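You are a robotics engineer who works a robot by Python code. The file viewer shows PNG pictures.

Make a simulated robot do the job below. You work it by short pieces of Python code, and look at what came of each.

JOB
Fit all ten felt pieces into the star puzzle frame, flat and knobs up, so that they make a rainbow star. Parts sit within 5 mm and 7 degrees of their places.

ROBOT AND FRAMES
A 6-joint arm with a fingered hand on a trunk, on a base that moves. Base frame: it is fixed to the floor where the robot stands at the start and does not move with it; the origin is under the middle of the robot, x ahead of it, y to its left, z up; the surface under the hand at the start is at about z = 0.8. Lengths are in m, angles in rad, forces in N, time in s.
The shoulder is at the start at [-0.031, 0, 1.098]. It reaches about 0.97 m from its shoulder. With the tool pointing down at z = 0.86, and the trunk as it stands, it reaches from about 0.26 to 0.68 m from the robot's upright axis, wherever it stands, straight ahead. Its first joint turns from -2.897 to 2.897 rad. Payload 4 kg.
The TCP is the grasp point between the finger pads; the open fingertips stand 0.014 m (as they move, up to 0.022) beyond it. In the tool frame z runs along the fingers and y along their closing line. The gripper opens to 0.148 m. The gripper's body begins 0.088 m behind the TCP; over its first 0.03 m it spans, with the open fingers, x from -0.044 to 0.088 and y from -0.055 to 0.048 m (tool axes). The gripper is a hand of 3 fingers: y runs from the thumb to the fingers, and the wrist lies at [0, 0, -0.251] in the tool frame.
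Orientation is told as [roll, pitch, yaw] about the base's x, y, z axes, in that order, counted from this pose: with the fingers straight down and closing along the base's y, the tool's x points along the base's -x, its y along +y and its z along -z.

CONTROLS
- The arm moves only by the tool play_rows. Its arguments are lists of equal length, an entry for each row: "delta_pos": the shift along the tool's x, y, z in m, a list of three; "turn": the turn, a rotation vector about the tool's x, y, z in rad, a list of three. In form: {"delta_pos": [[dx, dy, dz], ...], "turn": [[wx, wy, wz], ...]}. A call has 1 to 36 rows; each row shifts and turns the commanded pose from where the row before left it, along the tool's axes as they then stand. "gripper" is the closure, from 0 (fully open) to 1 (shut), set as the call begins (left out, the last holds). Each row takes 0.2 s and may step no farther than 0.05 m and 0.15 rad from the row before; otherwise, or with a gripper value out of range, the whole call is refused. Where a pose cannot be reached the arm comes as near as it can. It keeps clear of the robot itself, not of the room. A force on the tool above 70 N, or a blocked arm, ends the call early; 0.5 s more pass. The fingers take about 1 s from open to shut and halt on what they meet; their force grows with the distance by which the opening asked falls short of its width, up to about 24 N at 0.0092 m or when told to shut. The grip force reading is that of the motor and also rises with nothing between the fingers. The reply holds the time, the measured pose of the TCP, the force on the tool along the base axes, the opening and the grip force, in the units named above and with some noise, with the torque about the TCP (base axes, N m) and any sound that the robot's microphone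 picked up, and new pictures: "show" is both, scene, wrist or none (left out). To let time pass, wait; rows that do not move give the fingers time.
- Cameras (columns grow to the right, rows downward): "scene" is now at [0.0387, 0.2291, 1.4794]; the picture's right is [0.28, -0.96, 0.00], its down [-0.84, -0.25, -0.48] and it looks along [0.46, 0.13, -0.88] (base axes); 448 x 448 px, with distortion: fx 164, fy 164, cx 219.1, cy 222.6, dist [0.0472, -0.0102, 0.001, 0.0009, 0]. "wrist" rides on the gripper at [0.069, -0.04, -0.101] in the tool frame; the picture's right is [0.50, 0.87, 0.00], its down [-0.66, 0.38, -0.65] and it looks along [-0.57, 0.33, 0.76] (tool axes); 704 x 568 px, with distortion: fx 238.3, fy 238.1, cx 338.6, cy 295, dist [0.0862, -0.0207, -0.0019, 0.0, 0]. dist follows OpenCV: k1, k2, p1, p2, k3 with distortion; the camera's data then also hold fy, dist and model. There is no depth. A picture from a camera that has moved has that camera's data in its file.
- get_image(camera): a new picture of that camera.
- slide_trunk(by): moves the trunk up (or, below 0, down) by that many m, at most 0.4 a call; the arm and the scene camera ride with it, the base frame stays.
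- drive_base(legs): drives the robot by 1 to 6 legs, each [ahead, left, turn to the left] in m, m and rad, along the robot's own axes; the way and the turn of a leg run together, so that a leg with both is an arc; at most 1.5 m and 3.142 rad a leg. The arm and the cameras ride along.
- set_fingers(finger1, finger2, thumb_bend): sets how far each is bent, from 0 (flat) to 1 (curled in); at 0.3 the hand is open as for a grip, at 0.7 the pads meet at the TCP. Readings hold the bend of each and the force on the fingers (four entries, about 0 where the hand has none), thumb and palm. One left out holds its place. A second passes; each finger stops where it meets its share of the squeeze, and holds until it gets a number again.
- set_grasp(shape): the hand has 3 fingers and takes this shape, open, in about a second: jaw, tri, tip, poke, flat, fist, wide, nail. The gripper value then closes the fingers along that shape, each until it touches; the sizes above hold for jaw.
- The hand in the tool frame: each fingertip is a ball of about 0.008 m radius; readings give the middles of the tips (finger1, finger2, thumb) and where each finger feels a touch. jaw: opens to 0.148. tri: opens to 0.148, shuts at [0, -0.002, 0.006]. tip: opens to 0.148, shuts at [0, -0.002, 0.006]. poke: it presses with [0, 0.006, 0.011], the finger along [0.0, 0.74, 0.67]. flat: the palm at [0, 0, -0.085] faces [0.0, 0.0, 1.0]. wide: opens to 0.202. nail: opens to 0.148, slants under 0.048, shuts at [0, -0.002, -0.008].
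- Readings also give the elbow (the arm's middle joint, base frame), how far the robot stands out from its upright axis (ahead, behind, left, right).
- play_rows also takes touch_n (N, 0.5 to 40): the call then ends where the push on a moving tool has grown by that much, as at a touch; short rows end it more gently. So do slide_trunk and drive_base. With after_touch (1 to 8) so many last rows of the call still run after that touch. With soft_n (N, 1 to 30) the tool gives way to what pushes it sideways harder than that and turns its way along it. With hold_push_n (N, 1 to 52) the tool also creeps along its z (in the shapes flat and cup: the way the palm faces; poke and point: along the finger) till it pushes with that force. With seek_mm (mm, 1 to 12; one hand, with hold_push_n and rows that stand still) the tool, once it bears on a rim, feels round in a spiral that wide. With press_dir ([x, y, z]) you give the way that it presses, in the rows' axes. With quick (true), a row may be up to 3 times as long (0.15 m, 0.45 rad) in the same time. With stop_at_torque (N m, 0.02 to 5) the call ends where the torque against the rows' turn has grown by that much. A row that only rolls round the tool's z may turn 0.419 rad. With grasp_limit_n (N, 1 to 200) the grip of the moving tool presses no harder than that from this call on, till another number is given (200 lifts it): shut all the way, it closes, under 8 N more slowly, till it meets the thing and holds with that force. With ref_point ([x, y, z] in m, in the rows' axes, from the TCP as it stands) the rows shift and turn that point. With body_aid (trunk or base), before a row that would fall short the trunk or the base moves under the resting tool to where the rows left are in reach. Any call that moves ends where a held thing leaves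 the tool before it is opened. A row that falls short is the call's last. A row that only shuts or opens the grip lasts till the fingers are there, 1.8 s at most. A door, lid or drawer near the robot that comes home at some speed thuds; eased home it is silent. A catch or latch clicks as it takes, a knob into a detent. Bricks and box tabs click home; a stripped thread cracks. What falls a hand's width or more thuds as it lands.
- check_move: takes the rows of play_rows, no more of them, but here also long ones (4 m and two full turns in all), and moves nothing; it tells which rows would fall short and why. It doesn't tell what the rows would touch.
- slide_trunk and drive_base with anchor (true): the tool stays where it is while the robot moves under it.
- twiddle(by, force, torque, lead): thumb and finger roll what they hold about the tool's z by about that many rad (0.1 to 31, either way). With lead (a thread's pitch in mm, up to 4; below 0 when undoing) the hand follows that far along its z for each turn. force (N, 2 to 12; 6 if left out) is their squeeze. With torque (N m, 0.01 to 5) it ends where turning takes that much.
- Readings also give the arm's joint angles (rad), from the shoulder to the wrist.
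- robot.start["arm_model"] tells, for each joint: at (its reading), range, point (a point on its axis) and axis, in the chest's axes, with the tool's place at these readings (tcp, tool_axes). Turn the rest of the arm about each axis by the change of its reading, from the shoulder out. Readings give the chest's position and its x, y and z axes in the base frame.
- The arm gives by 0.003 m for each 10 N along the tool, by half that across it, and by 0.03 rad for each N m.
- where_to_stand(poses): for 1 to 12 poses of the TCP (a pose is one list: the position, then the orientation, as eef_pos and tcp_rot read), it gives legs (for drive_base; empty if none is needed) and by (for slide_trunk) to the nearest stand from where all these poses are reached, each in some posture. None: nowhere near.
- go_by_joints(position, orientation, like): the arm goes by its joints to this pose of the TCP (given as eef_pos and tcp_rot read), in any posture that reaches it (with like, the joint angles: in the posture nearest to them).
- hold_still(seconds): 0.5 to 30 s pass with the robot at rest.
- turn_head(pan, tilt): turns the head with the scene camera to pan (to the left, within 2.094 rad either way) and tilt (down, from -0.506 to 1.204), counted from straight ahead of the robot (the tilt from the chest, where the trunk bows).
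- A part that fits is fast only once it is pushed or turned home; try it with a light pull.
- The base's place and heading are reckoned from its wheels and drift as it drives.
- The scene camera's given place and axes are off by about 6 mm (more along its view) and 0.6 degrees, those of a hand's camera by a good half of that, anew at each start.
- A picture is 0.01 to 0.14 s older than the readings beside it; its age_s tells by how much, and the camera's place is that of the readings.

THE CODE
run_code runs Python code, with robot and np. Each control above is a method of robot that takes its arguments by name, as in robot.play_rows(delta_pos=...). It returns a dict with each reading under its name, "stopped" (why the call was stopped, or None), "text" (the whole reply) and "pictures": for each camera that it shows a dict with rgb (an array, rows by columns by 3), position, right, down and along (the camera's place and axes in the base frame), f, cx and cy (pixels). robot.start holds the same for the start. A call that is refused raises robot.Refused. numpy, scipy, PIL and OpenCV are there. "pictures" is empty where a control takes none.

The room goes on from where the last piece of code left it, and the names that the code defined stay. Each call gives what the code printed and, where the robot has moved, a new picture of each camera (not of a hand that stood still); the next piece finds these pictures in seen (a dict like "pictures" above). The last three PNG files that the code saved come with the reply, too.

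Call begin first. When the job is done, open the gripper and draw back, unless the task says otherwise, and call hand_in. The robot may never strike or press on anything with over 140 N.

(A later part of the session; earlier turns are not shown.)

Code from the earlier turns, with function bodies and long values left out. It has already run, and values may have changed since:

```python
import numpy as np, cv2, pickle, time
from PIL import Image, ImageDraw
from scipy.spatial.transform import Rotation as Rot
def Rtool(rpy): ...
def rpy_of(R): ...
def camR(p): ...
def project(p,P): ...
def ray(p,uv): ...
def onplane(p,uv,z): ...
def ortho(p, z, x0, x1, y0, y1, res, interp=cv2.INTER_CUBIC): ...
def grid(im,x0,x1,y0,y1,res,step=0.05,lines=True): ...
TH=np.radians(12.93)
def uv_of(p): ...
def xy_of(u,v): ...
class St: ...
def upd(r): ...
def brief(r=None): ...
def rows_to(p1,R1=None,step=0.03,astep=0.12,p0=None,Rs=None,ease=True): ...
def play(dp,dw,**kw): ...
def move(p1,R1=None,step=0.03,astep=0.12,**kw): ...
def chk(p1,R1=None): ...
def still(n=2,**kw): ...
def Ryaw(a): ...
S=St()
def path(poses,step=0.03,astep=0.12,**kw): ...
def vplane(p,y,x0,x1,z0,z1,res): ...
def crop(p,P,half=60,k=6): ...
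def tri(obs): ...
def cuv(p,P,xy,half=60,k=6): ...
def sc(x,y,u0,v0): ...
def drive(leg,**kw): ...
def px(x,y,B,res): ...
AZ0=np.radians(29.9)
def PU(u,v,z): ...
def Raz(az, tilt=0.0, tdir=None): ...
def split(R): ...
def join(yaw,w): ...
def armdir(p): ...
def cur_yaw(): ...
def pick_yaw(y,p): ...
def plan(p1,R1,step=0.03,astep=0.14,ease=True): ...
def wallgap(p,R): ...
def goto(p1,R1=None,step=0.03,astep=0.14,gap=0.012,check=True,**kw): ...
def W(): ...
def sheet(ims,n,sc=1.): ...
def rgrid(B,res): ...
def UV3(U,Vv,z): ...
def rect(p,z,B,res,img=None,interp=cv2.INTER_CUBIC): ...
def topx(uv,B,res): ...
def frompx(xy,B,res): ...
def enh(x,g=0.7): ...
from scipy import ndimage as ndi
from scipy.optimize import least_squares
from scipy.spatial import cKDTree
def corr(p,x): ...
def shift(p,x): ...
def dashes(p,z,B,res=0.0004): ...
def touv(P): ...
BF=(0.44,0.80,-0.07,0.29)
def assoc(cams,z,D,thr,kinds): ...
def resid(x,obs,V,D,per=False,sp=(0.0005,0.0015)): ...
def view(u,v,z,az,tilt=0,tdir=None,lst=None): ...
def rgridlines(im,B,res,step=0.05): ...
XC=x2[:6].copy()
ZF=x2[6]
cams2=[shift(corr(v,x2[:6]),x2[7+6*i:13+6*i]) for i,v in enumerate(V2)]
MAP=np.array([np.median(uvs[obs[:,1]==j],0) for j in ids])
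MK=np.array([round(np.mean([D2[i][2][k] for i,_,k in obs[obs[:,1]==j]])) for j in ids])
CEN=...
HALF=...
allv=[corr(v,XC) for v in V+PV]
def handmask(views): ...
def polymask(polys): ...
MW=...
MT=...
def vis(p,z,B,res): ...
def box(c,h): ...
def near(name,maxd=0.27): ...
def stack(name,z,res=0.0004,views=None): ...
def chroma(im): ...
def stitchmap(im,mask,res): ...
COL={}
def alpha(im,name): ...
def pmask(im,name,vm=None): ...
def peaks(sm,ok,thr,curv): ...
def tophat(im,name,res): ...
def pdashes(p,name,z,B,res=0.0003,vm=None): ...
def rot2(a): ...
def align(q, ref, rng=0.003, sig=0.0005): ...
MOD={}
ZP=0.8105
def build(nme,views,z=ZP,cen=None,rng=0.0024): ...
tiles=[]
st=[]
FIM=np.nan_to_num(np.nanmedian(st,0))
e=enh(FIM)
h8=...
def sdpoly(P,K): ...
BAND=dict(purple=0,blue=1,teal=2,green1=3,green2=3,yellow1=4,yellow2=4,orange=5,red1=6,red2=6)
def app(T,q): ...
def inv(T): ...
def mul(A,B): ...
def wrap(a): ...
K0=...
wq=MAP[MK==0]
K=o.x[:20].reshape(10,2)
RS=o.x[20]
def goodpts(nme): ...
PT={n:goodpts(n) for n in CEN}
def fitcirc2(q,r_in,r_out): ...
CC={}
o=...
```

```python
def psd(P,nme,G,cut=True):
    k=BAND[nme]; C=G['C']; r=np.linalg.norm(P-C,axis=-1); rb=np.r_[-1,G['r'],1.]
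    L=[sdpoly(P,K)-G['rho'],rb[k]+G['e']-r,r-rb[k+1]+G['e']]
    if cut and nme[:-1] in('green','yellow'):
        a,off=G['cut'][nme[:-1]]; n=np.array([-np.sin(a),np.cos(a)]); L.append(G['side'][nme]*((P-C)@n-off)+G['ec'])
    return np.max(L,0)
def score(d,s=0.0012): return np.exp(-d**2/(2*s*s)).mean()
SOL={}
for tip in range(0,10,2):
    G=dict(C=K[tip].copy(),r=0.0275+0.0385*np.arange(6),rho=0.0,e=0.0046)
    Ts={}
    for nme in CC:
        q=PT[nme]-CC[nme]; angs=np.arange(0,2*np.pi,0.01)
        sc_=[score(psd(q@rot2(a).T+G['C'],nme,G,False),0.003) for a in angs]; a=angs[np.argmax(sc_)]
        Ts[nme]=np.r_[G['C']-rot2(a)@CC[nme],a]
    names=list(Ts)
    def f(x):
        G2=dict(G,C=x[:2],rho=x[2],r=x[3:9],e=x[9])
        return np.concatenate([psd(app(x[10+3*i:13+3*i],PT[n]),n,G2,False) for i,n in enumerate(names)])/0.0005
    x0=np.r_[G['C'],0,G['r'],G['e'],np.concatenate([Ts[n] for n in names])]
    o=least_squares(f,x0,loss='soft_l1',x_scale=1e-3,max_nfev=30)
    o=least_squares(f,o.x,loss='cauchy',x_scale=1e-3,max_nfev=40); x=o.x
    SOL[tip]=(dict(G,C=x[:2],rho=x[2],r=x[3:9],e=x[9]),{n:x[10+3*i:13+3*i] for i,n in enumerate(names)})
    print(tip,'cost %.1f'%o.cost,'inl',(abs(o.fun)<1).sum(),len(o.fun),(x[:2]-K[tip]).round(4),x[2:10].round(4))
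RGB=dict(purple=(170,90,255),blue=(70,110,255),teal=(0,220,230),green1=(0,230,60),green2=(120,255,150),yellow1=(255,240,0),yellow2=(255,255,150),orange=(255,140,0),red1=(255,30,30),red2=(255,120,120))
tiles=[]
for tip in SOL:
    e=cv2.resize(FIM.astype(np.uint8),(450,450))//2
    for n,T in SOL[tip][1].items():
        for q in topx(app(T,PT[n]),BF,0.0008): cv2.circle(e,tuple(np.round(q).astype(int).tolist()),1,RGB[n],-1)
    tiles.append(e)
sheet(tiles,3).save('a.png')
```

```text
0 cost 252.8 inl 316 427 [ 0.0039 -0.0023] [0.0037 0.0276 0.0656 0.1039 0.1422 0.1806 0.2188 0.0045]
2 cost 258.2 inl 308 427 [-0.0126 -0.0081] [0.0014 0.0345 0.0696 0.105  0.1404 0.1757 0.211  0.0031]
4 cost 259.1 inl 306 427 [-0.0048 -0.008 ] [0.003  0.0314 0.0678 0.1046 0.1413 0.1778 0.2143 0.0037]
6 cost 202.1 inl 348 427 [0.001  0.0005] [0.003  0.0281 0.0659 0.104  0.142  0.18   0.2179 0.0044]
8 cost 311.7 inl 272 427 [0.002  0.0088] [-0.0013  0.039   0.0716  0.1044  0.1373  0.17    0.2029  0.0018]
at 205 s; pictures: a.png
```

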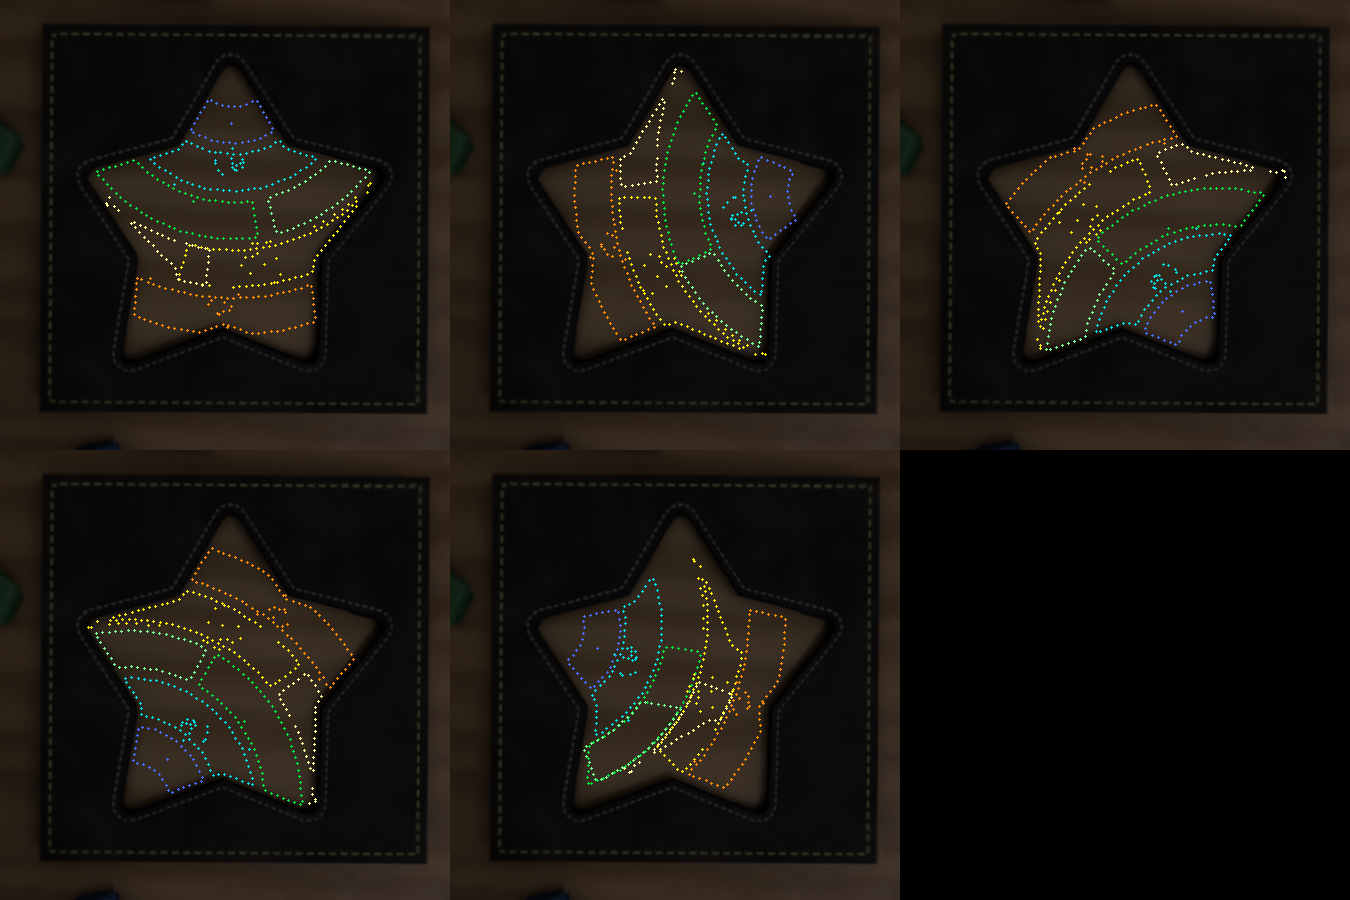

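```python
G,TT=SOL[6]; G=dict(G); TT=dict(TT)
G['cut']={}; G['side']=dict(green2=1,green1=-1,yellow1=1,yellow2=-1); G['ec']=0.0044
for nm,xy in [('green',(204,665-450)),('yellow',(288,675-450))]:
    d_=frompx(np.array(xy,float),BF,0.0008)-G['C']; G['cut'][nm]=(np.arctan2(d_[1],d_[0]),0.)
G['side']={k:-v for k,v in G['side'].items()}
print(G['cut'])
def search(nme,c0):
    q=PT[nme]; m=np.median(q,0); best=[]
    for a in np.arange(0,2*np.pi,0.15):
        x0=np.r_[c0-rot2(a)@m,a]
        f=lambda x:psd((q-m)@rot2(x[2]).T+x[:2],nme,G)/0.0005
        o=least_squares(f,np.r_[c0,a],loss='soft_l1',x_scale=[1e-3,1e-3,0.05]); o=least_squares(f,o.x,loss='cauchy',x_scale=[1e-3,1e-3,0.05])
        best.append((o.cost,np.r_[o.x[:2]-rot2(o.x[2])@m,wrap(o.x[2])],(abs(o.fun)<1).sum()))
    best.sort(key=lambda t:t[0]); out=[best[0]]
    for b_ in best:
        if all(abs(wrap(b_[1][2]-o_[1][2]))>0.2 for o_ in out): out.append(b_)
    print(nme,c0,[(round(c_,1),round(np.degrees(T[2])),int(n),len(q)) for c_,T,n in out[:3]]); return out[0]
TT['purple']=search('purple',np.array([0.528,0.178]))[1]
rr={(n,k):search(n,c0) for n in ('red1','red2') for k,c0 in [('top',np.array([0.733,0.102])),('right',np.array([0.655,0.0]))]}
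if rr['red1','top'][0]+rr['red2','right'][0]<rr['red2','top'][0]+rr['red1','right'][0]: TT['red1']=rr['red1','top'][1];TT['red2']=rr['red2','right'][1]
else: TT['red1']=rr['red1','right'][1];TT['red2']=rr['red2','top'][1]
names=list(CEN); MID={n:np.median(PT[n],0) for n in names}
def unpack(x):
    G2=dict(G,C=x[:2],rho=x[2],r=x[3:9],e=x[9],ec=x[9],cut=dict(green=(x[10],x[11]),yellow=(x[12],x[13])))
    return G2,{n:np.r_[x[14+3*i:16+3*i]-rot2(x[16+3*i])@MID[n],x[16+3*i]] for i,n in enumerate(names)}
def f(x):
    G2,T2=unpack(x); return np.concatenate([psd(app(T2[n],PT[n]),n,G2) for n in names])/0.0003
x0=np.r_[G['C'],G['rho'],G['r'],G['e'],G['cut']['green'],G['cut']['yellow'],np.concatenate([np.r_[app(TT[n],MID[n]),TT[n][2]] for n in names])]
o=least_squares(f,x0,loss='soft_l1',x_scale=1e-3,max_nfev=30); o=least_squares(f,o.x,loss='cauchy',x_scale=1e-3,max_nfev=60)
G,TT=unpack(o.x); print(G)
for n in names:
    d_=psd(app(TT[n],PT[n]),n,G); m=abs(d_)<0.001; print(n,'turn %.1f'%np.degrees(wrap(TT[n][2])),m.sum(),len(m),'rms %.2f'%(1000*np.sqrt((d_[m]**2).mean())))
BS=(0.495,0.765,-0.035,0.235); rs=0.00025
U,Vv=rgrid(BS,rs); PP=np.stack([U,Vv],-1)
def rectT(p,T,z,PP):
    q=app(T,PP); uv=np.nan_to_num(project(p,UV3(q[...,0],q[...,1],z)),nan=-100).astype(np.float32)
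    im=cv2.remap(np.ascontiguousarray(p['rgb']),uv[...,0],uv[...,1],cv2.INTER_CUBIC)
    m=(~(MW if p['shape']=='wide' else MT)).astype(np.uint8); m[:2]=0;m[:,:2]=0;m[:,-2:]=0
    return im,cv2.remap(m,uv[...,0],uv[...,1],cv2.INTER_NEAREST)>0
def medT(views,T,z,PP):
    st=[]
    for p in views:
        im,m=rectT(p,T,z,PP); im=im.astype(np.float32); im[~m]=np.nan; st.append(im)
    return np.nan_to_num(np.nanmedian(st,0))
comp=medT(cams2[:9],np.zeros(3),ZF,PP); SD={}
for n in names:
    SD[n]=psd(PP,n,G); m=SD[n]<G['e']; comp[m]=medT(MOD[n]['views'],inv(TT[n]),ZP,PP[m][None] if m.sum()<32000 else PP)[0] if m.sum()<32000 else medT(MOD[n]['views'],inv(TT[n]),ZP,PP)[m]
Image.fromarray(enh(np.clip(comp*1.3,0,255))).save('a.png')
```

```text
{'green': (np.float64(-0.5001136622598158), 0.0), 'yellow': (np.float64(-0.895964912726166), 0.0)}
purple [0.528 0.178] [(np.float64(2.7), -90, 14, 16), (np.float64(8.3), 30, 8, 16), (np.float64(8.4), 149, 9, 16)]
red1 [0.733 0.102] [(np.float64(0.7), -9, 15, 15), (np.float64(13.0), 137, 9, 15), (np.float64(17.7), -153, 7, 15)]
red1 [0.655 0.   ] [(np.float64(5.2), 179, 12, 15), (np.float64(13.9), -40, 8, 15), (np.float64(15.2), 63, 6, 15)]
red2 [0.733 0.102] [(np.float64(11.1), 150, 9, 19), (np.float64(23.7), -66, 7, 19), (np.float64(24.2), 7, 8, 19)]
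red2 [0.655 0.   ] [(np.float64(1.1), -24, 19, 19), (np.float64(21.9), 88, 7, 19), (np.float64(22.3), -165, 8, 19)]
{'C': array([0.51755085, 0.18652945]), 'r': array([0.02820503, 0.06603552, 0.10424452, 0.14231985, 0.1804057 , 0.21841852]), 'rho': np.float64(0.003108068374424675), 'e': np.float64(0.0043863195639271425), 'cut': {'green': (np.float64(-0.4939586566762693), np.float64(-0.00014282584617878792)), 'yellow': (np.float64(-0.9073052312322545), np.float64(-0.0011902639998259614))}, 'side': {'green2': -1, 'green1': 1, 'yellow1': -1, 'yellow2': 1}, 'ec': np.float64(0.0043863195639271425)}
purple turn -90.2 15 16 rms 0.20
blue turn -171.4 34 35 rms 0.16
teal turn 173.5 59 75 rms 0.21
green1 turn 179.8 62 63 rms 0.17
green2 turn -176.9 42 42 rms 0.17
yellow1 turn -90.2 70 90 rms 0.21
yellow2 turn 169.6 37 40 rms 0.22
orange turn -110.0 71 82 rms 0.15
red1 turn -9.2 15 15 rms 0.14
red2 turn -23.8 19 19 rms 0.15
at 205 s; pictures: a.png
```

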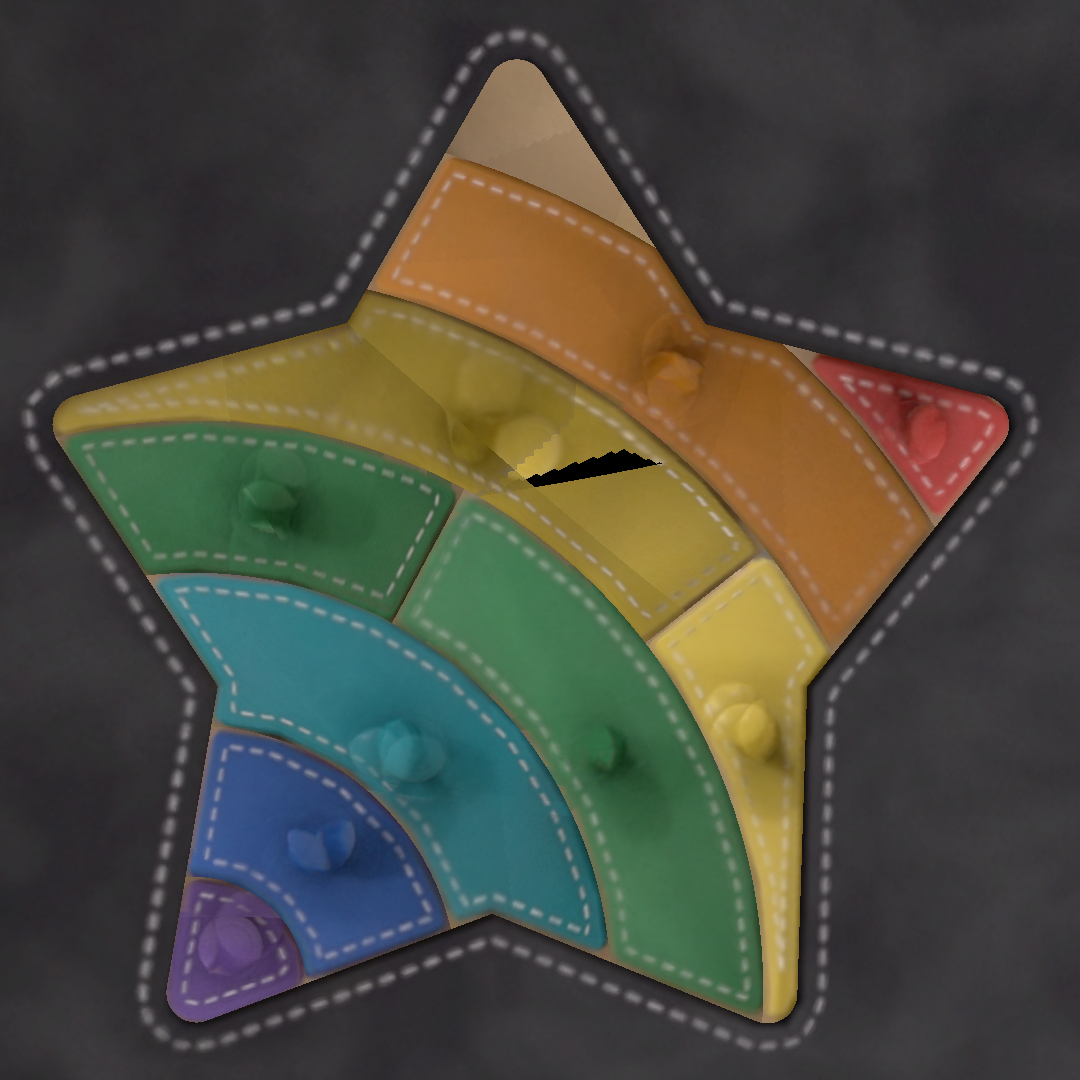

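```python
from scipy.optimize import minimize
# piece frame = its place in the solved puzzle
DM={}
for n in names:
    q=app(TT[n],MOD[n]['d']); d_=psd(q,n,G); DM[n]=q[abs(d_)<0.0006]
POSE0={n:inv(TT[n]) for n in names}
kguess=dict(purple=(230,942),blue=(322,848),teal=(402,752),green1=(598,750),green2=(268,505),yellow1=(495,420),yellow2=(745,728),orange=(675,380),red2=(925,430),red1=(535,150))
th=np.linspace(0,2*np.pi,48,endpoint=False)
def ringscore(views,c_,z,r):
    tot=0
    for p,g in views:
        def sm(rr):
            uv=project(p,UV3(c_[0]+rr*np.cos(th),c_[1]+rr*np.sin(th),z)); ok=np.isfinite(uv).all(1)&(uv[:,1]>1)
            uv=np.nan_to_num(uv); return np.stack([ndi.map_coordinates(g[...,k],[uv[:,1],uv[:,0]],order=1) for k in range(3)],-1),ok
        a_,ok=sm(r-0.0006); b_,_=sm(r+0.0006); tot+=(np.sqrt(np.linalg.norm(a_-b_,axis=1))*ok).mean()
    return tot/len(views)
KN={}
for n in names:
    vs=[(p,cv2.GaussianBlur(p['rgb'].astype(np.float32),(0,0),0.6)) for p in MOD[n]['views']]
    c0=app(POSE0[n],frompx(np.array(kguess[n],float),BS,rs)); best=[]
    for du in np.arange(-0.006,0.0061,0.0015):
        for dv in np.arange(-0.006,0.0061,0.0015):
            for z in (0.826,0.829): best.append((ringscore(vs,c0+[du,dv],z,0.0072),du,dv,z))
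    _,du,dv,z=max(best)
    o=minimize(lambda x:-ringscore(vs,x[:2]/1000,x[2]/1000,x[3]/1000),np.r_[c0+[du,dv],z,0.0072]*1000,method='Nelder-Mead',options=dict(initial_simplex=np.r_[c0+[du,dv],z,0.0072]*1000+np.vstack([np.zeros(4),np.eye(4)*0.7]),xatol=0.03))
    KN[n]=app(TT[n],o.x[:2]/1000); print(n,o.x.round(1),'target',KN[n].round(4))
tiles=[]
for n in names:
    c_=app(POSE0[n],KN[n]); B=box(c_,0.02)
    for p in (MOD[n]['views']*2)[:3]:
        e=enh(rect(p,0.8275,B,0.0002),0.6); cv2.circle(e,(100,100),36,(255,255,255),1); tiles.append(e)
sheet(tiles,6).save('a.png')
```

```text
purple [484.1 520.8 824.6   7.3] target [0.527  0.1778]
blue [406.6 208.7 824.7   7.4] target [0.5522 0.1568]
teal [849.4 186.9 824.5   7.4] target [0.5791 0.1352]
green1 [723.5 331.1 824.6   7.3] target [0.5778 0.0843]
green2 [627.2 482.5 824.5   7.4] target [0.6385 0.1683]
yellow1 [805.2 445.8 824.4   7.8] target [0.6543 0.1165]
yellow2 [ 394.4 -127.3  824.8    7.1] target [0.5816 0.0461]
orange [479.8 401.7 824.5   7.5] target [0.6711 0.0678]
red1 [850.9 330.4 824.8   7.3] target [0.7324 0.1044]
red2 [398.9  38.5 824.6   7.1] target [0.6575 0.0037]
at 205 s; pictures: a.png
```

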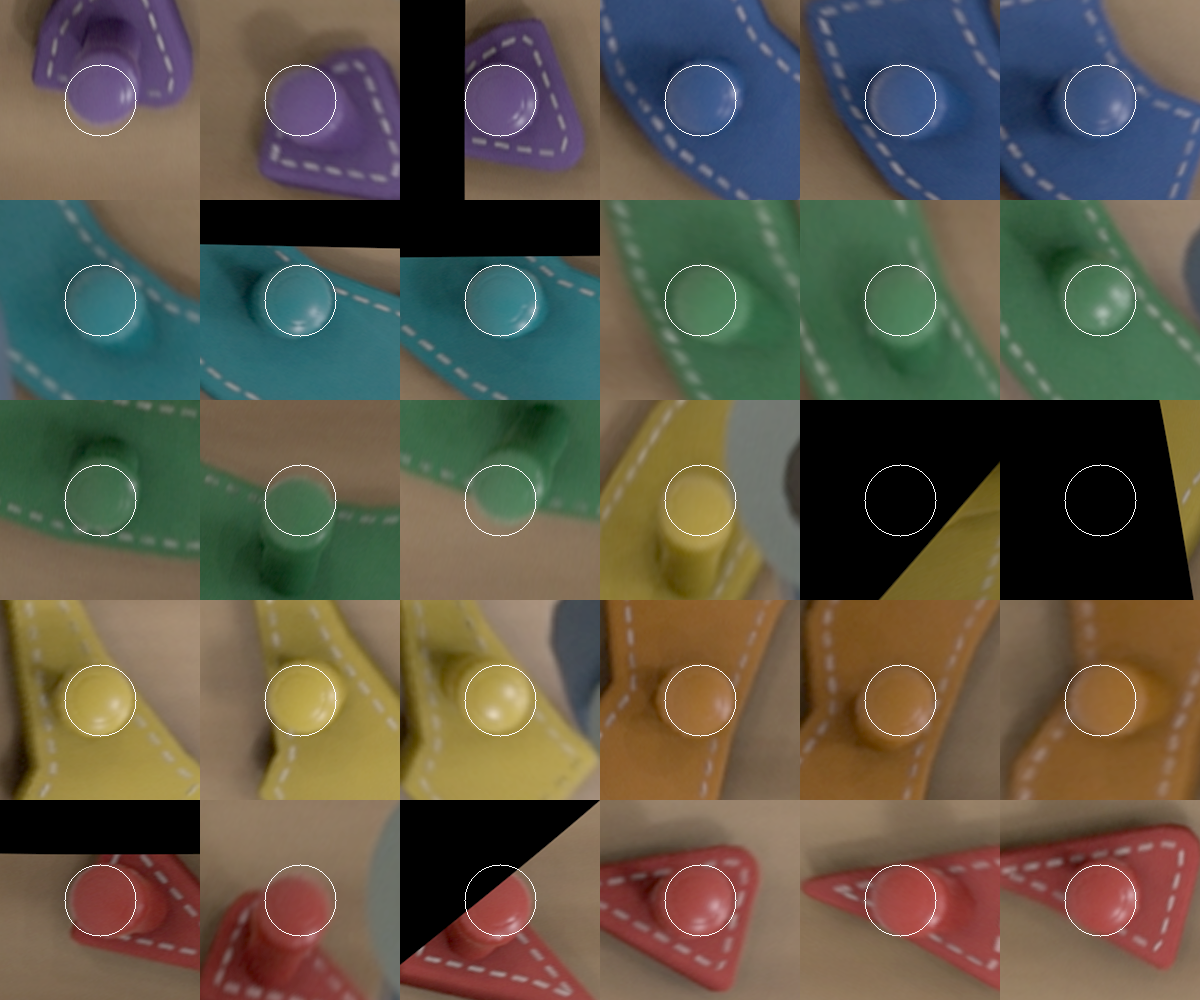

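```python
def contour(fun,level,B=BS,rs=0.00025,step=8):
    U,Vv=rgrid(B,rs); F=fun(np.stack([U,Vv],-1)); cs,_=cv2.findContours((F<level).astype(np.uint8),cv2.RETR_EXTERNAL,cv2.CHAIN_APPROX_NONE); out=[]
    for c_ in cs:
        q=frompx(c_[::step,0,:].astype(float),B,rs)
        for it in range(2):
            g=np.stack([fun(q+[1e-5,0])-fun(q-[1e-5,0]),fun(q+[0,1e-5])-fun(q-[0,1e-5])],-1); g/=np.linalg.norm(g,axis=1,keepdims=True)+1e-15; q=q-g*(fun(q)-level)[:,None]
        out.append((q,g))
    return out
def pc(n,level,step=8):
    cs=contour(lambda P:psd(P,n,G),level,step=step); return min(cs,key=lambda c_:np.linalg.norm(c_[0].mean(0)-KN[n]))
ds=np.arange(0.001,0.009,0.0001); rows=[]
for n in ['blue','teal','green1','green2','orange','yellow2','red2','purple']:
    q,g=pc(n,0); T=POSE0[n]; qw=app(T,q); gw=g@rot2(T[2]).T; rr=[]
    for p in MOD[n]['views']:
        sl=((qw-uv_of(p['position']))*gw).sum(1)/(p['position'][2]-ZP)
        im,m=rectT(p,np.zeros(3),ZP,qw[:,None]+gw[:,None]*ds[None,:,None]); t=alpha(im,n)[0]
        for i in range(len(q)):
            if m[i].all() and t[i,-5:].mean()<0.2 and t[i,8:13].mean()>0.6:
                j=np.nonzero(t[i]>0.5*(t[i,8:13].mean()+t[i,-5:].mean()))[0].max(); rr.append((sl[i],ds[j]))
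    rr=np.array(rr); rows.append(rr); print(n,[round(1000*np.median(rr[(rr[:,0]>a_)&(rr[:,0]<=a_+0.2),1]),2) for a_ in np.arange(-0.5,0.6,0.2)])
q,g=contour(lambda P:sdpoly(P,K),RS)[0]; ds=np.arange(0.002,0.013,0.0001); rr=[]
for p in cams2[:9]:
    sl=-((q-uv_of(p['position']))*g).sum(1)/(p['position'][2]-ZF)
    im,m=rectT(p,np.zeros(3),ZF,q[:,None]-g[:,None]*ds[None,:,None]); t=im[...,0].astype(float)
    for i in range(len(q)):
        if m[i].all() and t[i,-5:].mean()>50 and sl[i]>0.1: rr.append((sl[i],ds[np.nonzero(t[i]<0.5*(t[i,10:14].mean()+t[i,50:58].mean()))[0].max()]))
rr=np.array(rr); print('hole',[round(1000*np.median(rr[(rr[:,0]>a_)&(rr[:,0]<=a_+0.2),1]),2) for a_ in np.arange(0.1,1.0,0.2)])
pickle.dump(dict(G=G,K=K,RS=RS,TT=TT,KN=KN,DM=DM,MAP=MAP,MK=MK,XC=XC,ZF=ZF,COL=COL),open('model.pkl','wb'))
```

```text
blue [np.float64(6.9), np.float64(5.2), np.float64(4.0), np.float64(3.55), np.float64(3.3), np.float64(3.5)]
teal [np.float64(5.95), np.float64(5.0), np.float64(4.0), np.float64(3.6), np.float64(3.3), np.float64(3.2)]
green1 [np.float64(6.3), np.float64(5.1), np.float64(4.1), np.float64(3.5), np.float64(3.2), np.float64(3.2)]
green2 [np.float64(6.3), np.float64(5.0), np.float64(4.0), np.float64(3.4), np.float64(nan), np.float64(3.1)]
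orange [np.float64(7.3), np.float64(5.8), np.float64(5.1), np.float64(3.8), np.float64(3.2), np.float64(4.3)]
yellow2 [np.float64(7.2), np.float64(6.0), np.float64(4.0), np.float64(3.6), np.float64(3.8), np.float64(3.6)]
red2 [np.float64(5.35), np.float64(5.1), np.float64(4.1), np.float64(3.5), np.float64(3.0), np.float64(nan)]
purple [np.float64(6.1), np.float64(5.2), np.float64(4.0), np.float64(3.8), np.float64(nan), np.float64(3.4)]
Traceback (most recent call last):
  File "code35", line 28, in <module>
    rr=np.array(rr); print('hole',[round(1000*np.median(rr[(rr[:,0]>a_)&(rr[:,0]<=a_+0.2),1]),2) for a_ in np.arange(0.1,1.0,0.2)])
                                                            ~~^^^^^
IndexError: too many indices for array: array is 1-dimensional, but 2 were indexed
at 205 s; pictures: none, as the robot has not moved
```

```python
pickle.dump(dict(G=G,K=K,RS=RS,TT=TT,KN=KN,DM=DM,MAP=MAP,MK=MK,XC=XC,ZF=ZF,COL=COL),open('model.pkl','wb'))
rr=[]
for p in cams2:
    sl=-((q-uv_of(p['position']))*g).sum(1)/(p['position'][2]-ZF)
    im,m=rectT(p,np.zeros(3),ZF,q[:,None]-g[:,None]*ds[None,:,None]); t=im[...,0].astype(float)
    for i in range(len(q)):
        if m[i].all() and t[i,-5:].mean()>40 and np.linalg.norm(PU(*q[i],ZF)-p['position'])<0.3:
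            j=np.nonzero(t[i]<0.5*(t[i,10:14].mean()+t[i,-8:].mean()))[0]
            if len(j): rr.append((sl[i],ds[j.max()]))
rr=np.array(rr); print('hole',[(round(a_,1),float(np.round(1000*np.median(rr[(rr[:,0]>a_)&(rr[:,0]<=a_+0.1),1]),2))) for a_ in np.arange(-0.5,1.0,0.1).tolist()])
for n in names:
    k0=app(POSE0[n],KN[n]); b_=uv_of(S.r['robot x, y, heading']); print(n,k0.round(3),'dist %.3f'%np.linalg.norm(k0-b_),'bearing %.0f'%np.degrees(np.arctan2(*(k0-b_)[::-1])),'turn %.0f'%np.degrees(wrap(TT[n][2])),'target dist %.3f'%np.linalg.norm(KN[n]-b_))
print(S.r['text'])
```

```text
hole [(-0.5, 8.6), (-0.4, 8.6), (-0.3, 8.8), (-0.2, 6.6), (-0.1, 8.2), (-0.0, 6.9), (0.1, 5.2), (0.2, 5.0), (0.3, 6.0), (0.4, 6.1), (0.5, 5.2), (0.6, 5.1), (0.7, 4.7), (0.8, 6.1), (0.9, 4.5)]
purple [0.484 0.521] dist 0.569 bearing 52 turn -90 target dist 0.407
blue [0.407 0.209] dist 0.305 bearing 27 turn -171 target dist 0.426
teal [0.849 0.187] dist 0.724 bearing 9 turn 174 target dist 0.449
green1 [0.724 0.331] dist 0.644 bearing 24 turn 180 target dist 0.444
green2 [0.627 0.482] dist 0.642 bearing 40 turn -177 target dist 0.513
yellow1 [0.805 0.446] dist 0.768 bearing 29 turn -90 target dist 0.522
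yellow2 [ 0.394 -0.127] dist 0.327 bearing -37 turn 170 target dist 0.448
orange [0.48  0.402] dist 0.478 bearing 44 turn -110 target dist 0.537
red1 [0.851 0.33 ] dist 0.762 bearing 20 turn -9 target dist 0.599
red2 [0.399 0.039] dist 0.267 bearing -7 turn -24 target dist 0.528
time: 205.0
eef_pos: [0.4207, 0.1793, 0.891]
tcp_rot: [-0.004, 0.0, 0.923]
force: [0.3, -0.2, -0.3]
mean force: [-0.02, 0.05, -0.09]
ft_torque: [-0.01, 0.04, 0.01]
grip_width: 0.0299
grasp_force: 0.0
shape: tri
bend: [0.62, 0.62, 0.62]
finger forces: [0.0, 0.0, 0.1, 0.1, 0.0, 0.0]
fingertips: [[0.0195, 0.0111, 0.0059], [-0.0189, 0.0113, 0.0061], [-0.0002, -0.0231, 0.006]]
joint angles: [-0.037, 0.422, 0.0, 2.416, -0.026, 0.218, -2.217]
elbow: [0.3127, 0.1503, 1.4718]
joints allow a turn about the tool's z of: [5.236, -0.698]
trunk travel left (down, up): [-0.309, 0.008]
robot x, y, heading: [0.1149, 0.0998, 0.213]
stands out: [0.368, 0.26, 0.336, 0.26]
chest position: [0.0726, 0.091, 1.1645]
chest axes: [[0.9734, 0.2134, -0.0837], [-0.2141, 0.9768, 0.0], [0.0817, 0.0179, 0.9965]]
head pan, tilt: [0.099, 1.1]
at 205 s; pictures: none, as the robot has not moved
```

```python
h9=r'''
# everything below works in the map frame (u,v,z)
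RZ=Rot.from_rotvec([0,0,-TH]).as_matrix()
MB=dict(R=RZ.copy(),t=np.zeros(3))     # odometry frame -> map frame
def Rz(a): return Rot.from_rotvec([0,0,a]).as_matrix()
def setcam(p,pos,Rc):
    q=dict(p); q['position']=pos; q['right'],q['down'],q['along']=Rc.T; return q
def mapcam(p):
    q=corr(p,XC); return setcam(q,MB['R']@q['position']+MB['t'],MB['R']@camR(q).T)
def tcp_map(): return MB['R']@S.p+MB['t'],MB['R']@S.R
def to_odo(pm,Rm=None):
    p=MB['R'].T@(np.array(pm,float)-MB['t']); return p if Rm is None else (p,MB['R'].T@Rm)
def Rm_az(az,tilt=0.,tdir=None): return RZ@Raz(az,tilt,tdir)
def az_of(Rm): return np.degrees(wrap(split(Rm)[0]+AZ0))
def gom(pm,Rm=None,**kw):
    p,R=to_odo(pm,tcp_map()[1] if Rm is None else Rm); return goto(p,R,**kw)
def rectP(p,t,R,B,res):
    U,Vv=rgrid(B,res); P=np.stack([U,Vv,np.zeros_like(U)],-1)@R.T+t
    uv=np.nan_to_num(project(p,P),nan=-100).astype(np.float32)
    return cv2.remap(np.ascontiguousarray(p['rgb']),uv[...,0],uv[...,1],cv2.INTER_CUBIC),uv
def p3(q,z=0.): return np.c_[q,np.full(len(q),z)]
def search2(q,ref,rng,arng,sig=0.0006,astep=None):
    # rigid move of ref (about the origin) that best covers the detections q
    res=0.0003; lo=np.minimum(ref.min(0),q.min(0))-rng-0.03; sh=np.ceil((np.maximum(ref.max(0),q.max(0))+rng+0.03-lo)/res).astype(int)
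    im=np.ones(sh,np.uint8); ij=np.round((q-lo)/res).astype(int); im[ij[:,0],ij[:,1]]=0
    F=np.exp(-(cv2.distanceTransform(im,cv2.DIST_L2,5)*res)**2/(2*sig**2))
    k=int(rng/res); best=(-1,); rad=np.linalg.norm(ref,axis=1).max(); astep=astep or 0.0006/rad
    na=int(arng/astep)
    for a in np.arange(-na,na+1)*astep:
        c=np.round((ref@rot2(a).T-lo)/res).astype(int); acc=np.zeros((2*k+1,2*k+1),np.float32)
        for i,j in c:
            w=F[i-k:i+k+1,j-k:j+k+1]
            if w.shape==acc.shape: acc+=w
        i,j=np.unravel_index(acc.argmax(),acc.shape)
        if acc[i,j]>best[0]: best=(acc[i,j],np.array([(i-k)*res,(j-k)*res,a]))
    return best
def fdashes(p,res=0.0004,B=(0.43,0.81,-0.09,0.30)):
    im,uvp=rectP(p,np.array([0,0,ZF]),np.eye(3),B,res); g=im[...,:2].mean(-1).astype(np.float32)
    med=cv2.medianBlur(im,21).astype(np.float32); bg=med[...,:2].mean(-1); sm=cv2.GaussianBlur(g,(0,0),2.6)-cv2.GaussianBlur(bg,(0,0),3)
    ok=(bg<45)&(bg>4)&(med.max(-1)-med.min(-1)<4+0.25*bg)&(uvp[...,1]>5)&(uvp[...,1]<430)&(uvp[...,0]>5)&(uvp[...,0]<698)
    xy,val=peaks(sm,ok,6,0.008); q=frompx(xy,B,res); return q,project(p,p3(q,ZF))
def locframe(p,rng=0.003,arng=0.008,sp=0.0012,sa=0.003,verbose=False):
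    q,pix=fdashes(p); c=np.array([0.63,0.105])
    if len(q)<10: return p,None
    sc,T=search2(q-c,MAP-c,rng,arng,0.0007); pred=app(T,MAP-c)+c
    Rc=camR(p).T; pos0=Rz(-T[2])@(p['position']-np.r_[c+T[:2],0])+np.r_[c,0]; Rc0=Rz(-T[2])@Rc
    wide=rng>0.004
    x=np.zeros(6); d,j=cKDTree(q).query(pred); m=d<0.0015
    for it in range(3):
        if m.sum()<8: return p,None
        def cam(x): return setcam(p,pos0+x[:3],Rot.from_rotvec(x[3:]).as_matrix()@Rc0)
        def f(x):
            pr=np.r_[(pos0+x[:3]-p['position'])/([0.02,0.02,0.002] if wide else sp),(x[3:]+[0,0,-T[2]])/([0.004,0.004,0.03] if wide else sa)]
            return np.r_[np.nan_to_num(project(cam(x),p3(MAP[m],ZF))-pix[j[m]]).ravel()/0.25,pr]
        o=least_squares(f,x,loss='soft_l1',x_scale=1e-3); x=o.x
        d,j=cKDTree(onplane(cam(x),pix,ZF)[:,:2]).query(MAP); m=d<0.0009
    pc_=cam(x); Rd=camR(pc_).T@Rc.T; td=pc_['position']-Rd@p['position']
    info=dict(n=int(m.sum()),rms=float(np.sqrt(np.mean(d[m]**2))*1000),R=Rd,t=td)
    if verbose: print('frame n',info['n'],'rms %.2f'%info['rms'],'dpos',((pc_['position']-p['position'])*1000).round(1),'drot',(Rot.from_matrix(Rd).as_rotvec()*1000).round(1))
    return pc_,info
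def pdet(p,name,t,R,pad,res=0.0003):
    L=DM[name]-KN[name]; O=OUT[name]; B=(O[:,0].min()-pad,O[:,0].max()+pad,O[:,1].min()-pad,O[:,1].max()+pad)
    im,uvp=rectP(p,t,R,B,res); sm=cv2.GaussianBlur(tophat(im,name,res),(0,0),0.0007/res)
    med=cv2.medianBlur(im,15); a,off=alpha(med,name)
    ok=(a>0.5)&(off<0.085)&(med.max(-1)>12)&(uvp[...,1]>3)&(uvp[...,1]<440)&(uvp[...,0]>3)&(uvp[...,0]<700)
    xy,val=peaks(sm,ok,2.5,0.006); q=frompx(xy,B,res); return q,project(p,p3(q)@R.T+t)
def backproj(p,pix,t,R):
    d=ray(p,pix); n=R[:,2]; s=((t-p['position'])@n)/(d@n); return ((p['position']+d*s[:,None]-t)@R)[:,:2]
def locpiece(p,name,t,R,rng=0.004,arng=0.06,sz=0.0003,st=0.003,verbose=True,lock=None):
    t=np.array(t,float); L=DM[name]-KN[name]; rad=np.linalg.norm(L,axis=1).max()
    q,pix=pdet(p,name,t,R,rng+min(0.03,arng*rad)+0.003)
    if len(q)<4: 
        if verbose: print(name,'not found')
        return None
    sc,T=search2(q,L,rng,arng); t0=t+R@np.r_[T[:2],0]; R0_=R@Rz(T[2]); x=np.zeros(6)
    def pose(x): return t0+x[:3],Rot.from_rotvec(x[3:]).as_matrix()@R0_
    for thr in (0.0016,0.0013,0.001,0.0008):
        ql=backproj(p,pix,*pose(x)); d,j=cKDTree(L).query(ql); m=d<thr
        m2=(~m)&(np.abs(psd(ql+KN[name],name,G))<thr*0.7)&(d>0.003)
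        if m.sum()<3:
            if verbose: print(name,'no match')
            return None
        def f(x):
            tt,RR=pose(x); r=(project(p,p3(L[j[m]])@RR.T+tt)-pix[m]).ravel()/0.3
            r2=psd(backproj(p,pix[m2],tt,RR)+KN[name],name,G)/0.00025 if m2.any() else []
            pr=np.r_[x[2]/sz,x[3:5]/st]
            if lock is not None: pr=np.r_[pr,(tt+RR[:,2]*0.011-lock[0])[:2]/lock[1]]
            return np.r_[r,r2,pr]
        o=least_squares(f,x,loss='soft_l1',x_scale=1e-3); x=o.x
    tt,RR=pose(x); sd=np.sqrt(np.diag(np.linalg.pinv(o.jac.T@o.jac)))
    out=dict(name=name,t=tt,R=RR,n=int(m.sum()),n2=int(m2.sum()),rms=float(np.sqrt(np.mean(d[m]**2))*1000),sd=sd,pix=pix[m|m2],ql=ql,extra=ql[m2])
    out['yaw']=float(np.arctan2(RR[1,0],RR[0,0]))
    if verbose: print('%s t(mm) %s yaw %.2f tilt %s n %d+%d/%d rms %.2f sd %s'%(name,(tt*1000).round(1),np.degrees(out['yaw']),np.degrees(RR[:2,2]).round(1),out['n'],out['n2'],len(L),out['rms'],np.r_[sd[:3]*1000,np.degrees(sd[3:])].round(2)))
    return out
def overlay(p,fits,k=2,rows=(0,400),cols=(0,704),g=0.65):
    e=cv2.resize(enh(p['rgb'][rows[0]:rows[1],cols[0]:cols[1]],g),None,fx=k,fy=k,interpolation=cv2.INTER_CUBIC)
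    def sc(uv): return np.round(((np.nan_to_num(uv,nan=-999)-[cols[0],rows[0]]+.5)*k-.5)*16).astype(np.int32)
    for f in fits:
        if f is None: continue
        for uv in sc(project(p,p3(OUT[f['name']][::3],-0.001)@f['R'].T+f['t'])): cv2.circle(e,tuple(uv.tolist()),10,(255,255,255),-1,cv2.LINE_AA,4)
        for uv in sc(f['pix']): cv2.circle(e,tuple(uv.tolist()),50,(255,0,255),1,cv2.LINE_AA,4)
    return e
'''
open('h9.py','w').write(h9); exec(h9)
OUT={n:pc(n,0.0037,4)[0]-KN[n] for n in names}
POS={n:(np.r_[app(POSE0[n],KN[n]),ZP],Rz(POSE0[n][2])) for n in names}
t0=time.time()
p=mapcam(W()); pcm,info=locframe(p,verbose=True)
fs=[locpiece(pcm,n,*POS[n]) for n in ('red2','blue')]; print(time.time()-t0, POS['red2'][0],np.degrees(POSE0['red2'][2]))
Image.fromarray(overlay(pcm,fs)).save('a.png')
```

```text
frame n 148 rms 0.36 dpos [0.6 0.3 0.1] drot [ 0.3 -0.8  0.9]
red2 t(mm) [399.   38.5 810.6] yaw 23.86 tilt [-0. -0.] n 17+0/19 rms 0.20 sd [0.07 0.06 0.28 0.17 0.17 0.2 ]
blue t(mm) [406.8 208.8 810.5] yaw 171.41 tilt [-0. -0.] n 22+0/34 rms 0.33 sd [0.08 0.32 0.28 0.17 0.16 0.26]
3.967874050140381 [0.39888931 0.03854282 0.8105    ] 23.775850211363124
at 205 s; pictures: a.png
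```

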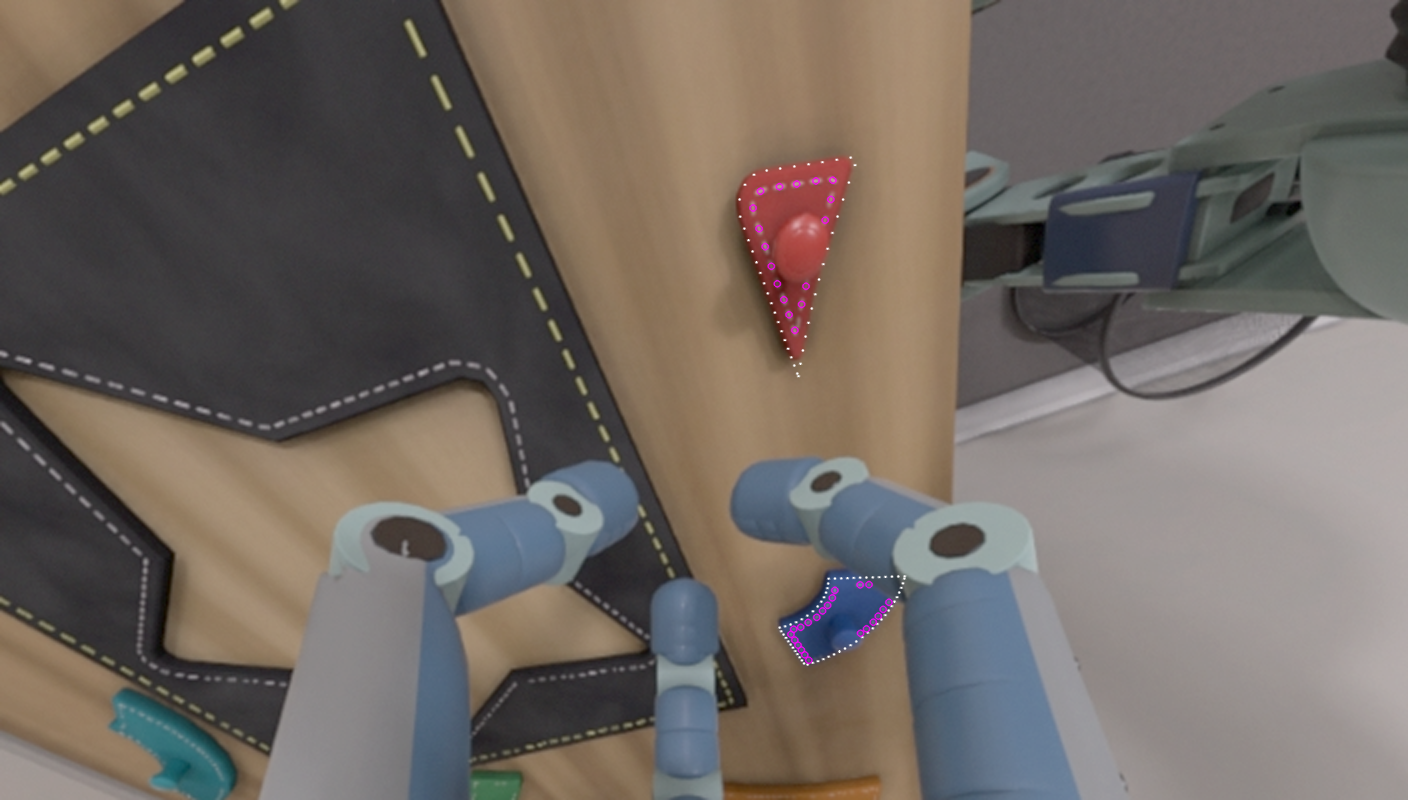

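```python
h10=r'''
def dirv(az): return np.array([np.cos(np.radians(az)),np.sin(np.radians(az)),0])
def snap(frame=True,verbose=False):
    p=mapcam(W()); tp,tR=tcp_map(); p['tp']=tp; p['tR']=tR; p['info']=None
    if frame:
        q,info=locframe(p,verbose=verbose)
        if info is not None and info['n']>=15:
            q['tp']=info['R']@tp+info['t']; q['tR']=info['R']@tR; q['info']=info; q['raw']=p; return q
    return p
def settle(pm,Rm,tol=0.0006,atol=0.004,n=3):
    for i in range(n):
        tp,tR=tcp_map()
        if np.linalg.norm(tp-pm)<tol and np.linalg.norm(Rot.from_matrix(tR.T@Rm).as_rotvec())<atol: break
        gom(pm,Rm,check=False,gap=-1)
    tp,tR=tcp_map(); return ((tp-pm)*1000).round(1),(Rot.from_matrix(tR@Rm.T).as_rotvec()*1000).round(1)
def look_at(name,az,z=0.89,off=0.03,Rm=None,rng=0.008,arng=0.12,**kw):
    t,R=POS[name]; gom(np.r_[t[:2],z]+off*dirv(az),Rm_az(az) if Rm is None else Rm,**kw); still()
    p=snap(False); f=locpiece(p,name,t,R,rng=rng,arng=arng,sz=0.0006); return p,f
def zoom(p,f,half=110,k=3):
    c=np.round(project(p,f['t'])).astype(int); r0=max(0,c[1]-half-20); c0=max(0,c[0]-2*half)
    return overlay(p,[f],k,(r0,r0+2*half),(c0,c0+4*half))
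'''
open('h10.py','w').write(h10); exec(h10)
nm='yellow2'; az=35
p,f=look_at(nm,az); POS[nm]=(f['t'],f['R'])
tg=np.r_[f['t'][:2],0.865]; gom(tg,Rm_az(az),step=0.012); print(settle(tg,Rm_az(az))); still(); brief()
p2=snap(False); f2=locpiece(p2,nm,*POS[nm],sz=0.0006)
Image.fromarray(zoom(p,f)).save('a.png'); Image.fromarray(zoom(p2,f2)).save('b.png')
```

```text
yellow2 t(mm) [ 395.6 -127.2  810. ] yaw -169.58 tilt [0. 0.] n 32+1/38 rms 0.23 sd [0.05 0.05 0.27 0.17 0.17 0.09]
(array([-0.7, -0.3, -0.1]), array([ 2.2, -1.8,  5.3]))
t 211.4 p [0.4135, -0.036, 0.8648] rot [0.002, -0.002, 0.32] F [-0.4, 0.4, 0.2] w 0.0299 gf 0.0 q [0.618, 0.527, 0.0, 2.374, 0.293, 0.178, -2.578]
yellow2 t(mm) [ 395.  -126.9  811. ] yaw -169.56 tilt [-0.1  0. ] n 32+0/38 rms 0.25 sd [0.11 0.1  0.33 0.17 0.19 0.1 ]
at 211 s; pictures: scene, wrist, a.png, b.png
```

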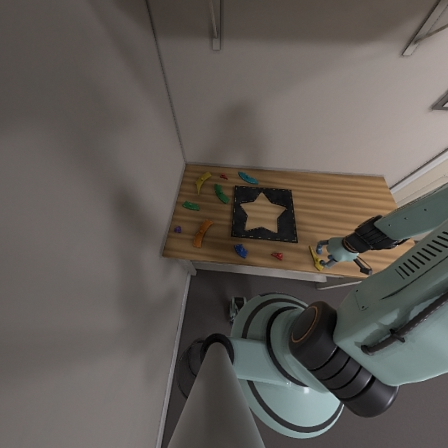

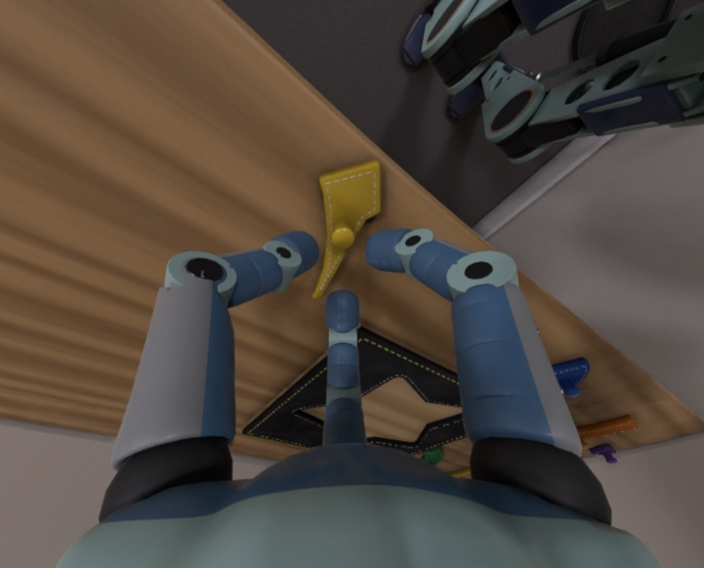

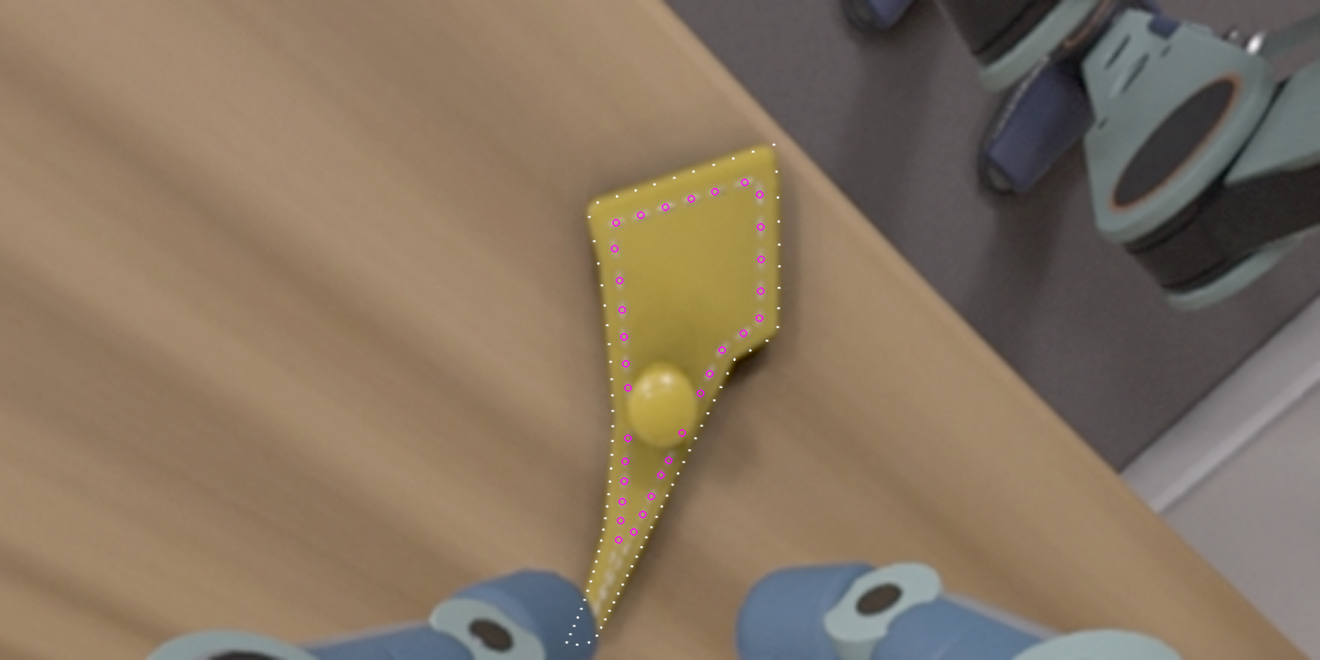

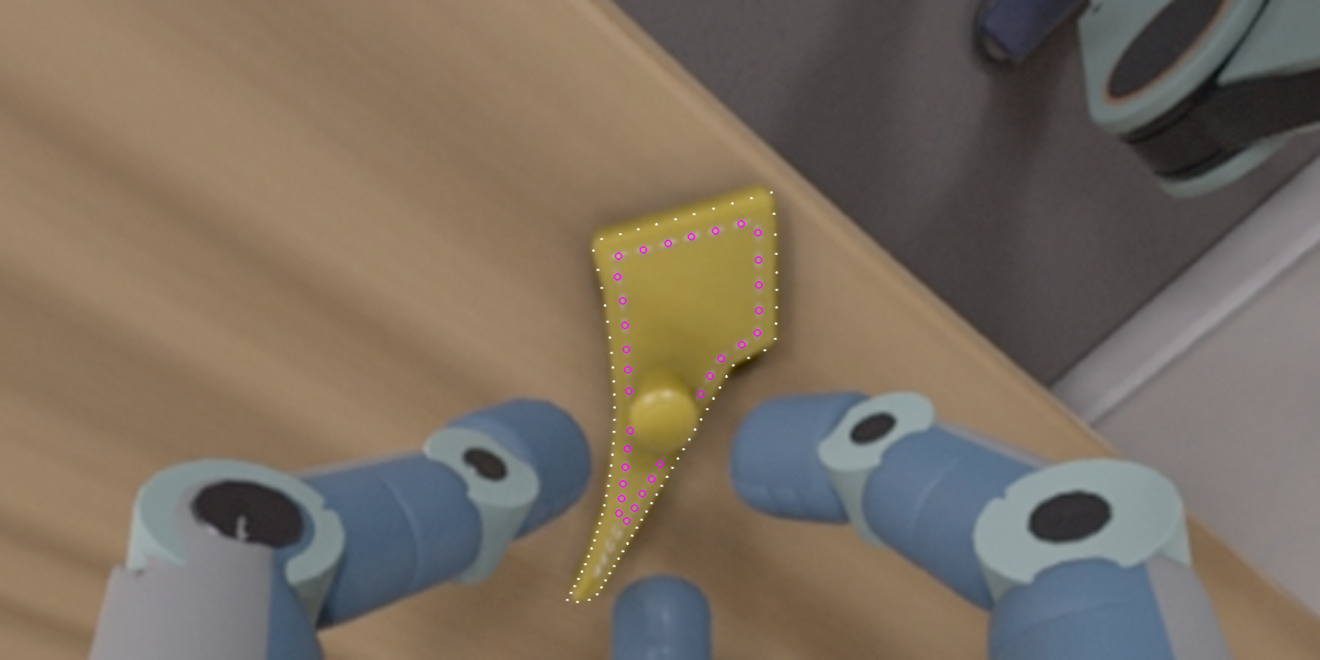

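```python
gom(np.r_[tg[:2],0.92],Rm_az(az))
r=upd(robot.slide_trunk(by=-0.09,anchor=True)); brief(); print(r['stands out'],r['chest axes'],r['chest position'],r['trunk travel left (down, up)'])
p,f=look_at(nm,az); POS[nm]=(f['t'],f['R'])
tg=np.r_[f['t'][:2],0.855]; gom(tg,Rm_az(az),step=0.012); print(settle(tg,Rm_az(az))); still(); brief()
p2=snap(False); f2=locpiece(p2,nm,*POS[nm],sz=0.0006)
Image.fromarray(zoom(p2,f2)).save('b.png')
```

```text
t 214.7 p [0.4158, -0.0357, 0.9225] rot [-0.003, -0.004, 0.311] F [0.3, 0.0, -0.8] w 0.0299 gf 0.0 q [0.614, 0.077, 0.0, 2.269, 0.166, 0.656, -2.405]
[0.325, 0.304, 0.336, 0.263] [[0.9624, 0.211, -0.171], [-0.2141, 0.9768, 0.0], [0.1671, 0.0367, 0.9853]] [0.05, 0.0853, 1.0722] [-0.219, 0.098]
yellow2 t(mm) [ 394.1 -127.5  810.6] yaw -169.51 tilt [-0.  0.] n 32+1/38 rms 0.24 sd [0.05 0.05 0.31 0.17 0.17 0.1 ]
(array([-0.3, -0.1, -0.7]), array([-0.4,  5. , -3.7]))
t 219.9 p [0.4125, -0.0362, 0.8543] rot [0.0, 0.005, 0.311] F [-0.7, -0.2, -0.2] w 0.0299 gf 0.2 q [0.597, 0.239, 0.0, 2.313, 0.211, 0.459, -2.447]
yellow2 t(mm) [ 395.8 -127.8  810.1] yaw -169.57 tilt [0. 0.] n 33+0/38 rms 0.29 sd [0.11 0.09 0.28 0.17 0.16 0.09]
at 220 s; pictures: scene, wrist, b.png
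```

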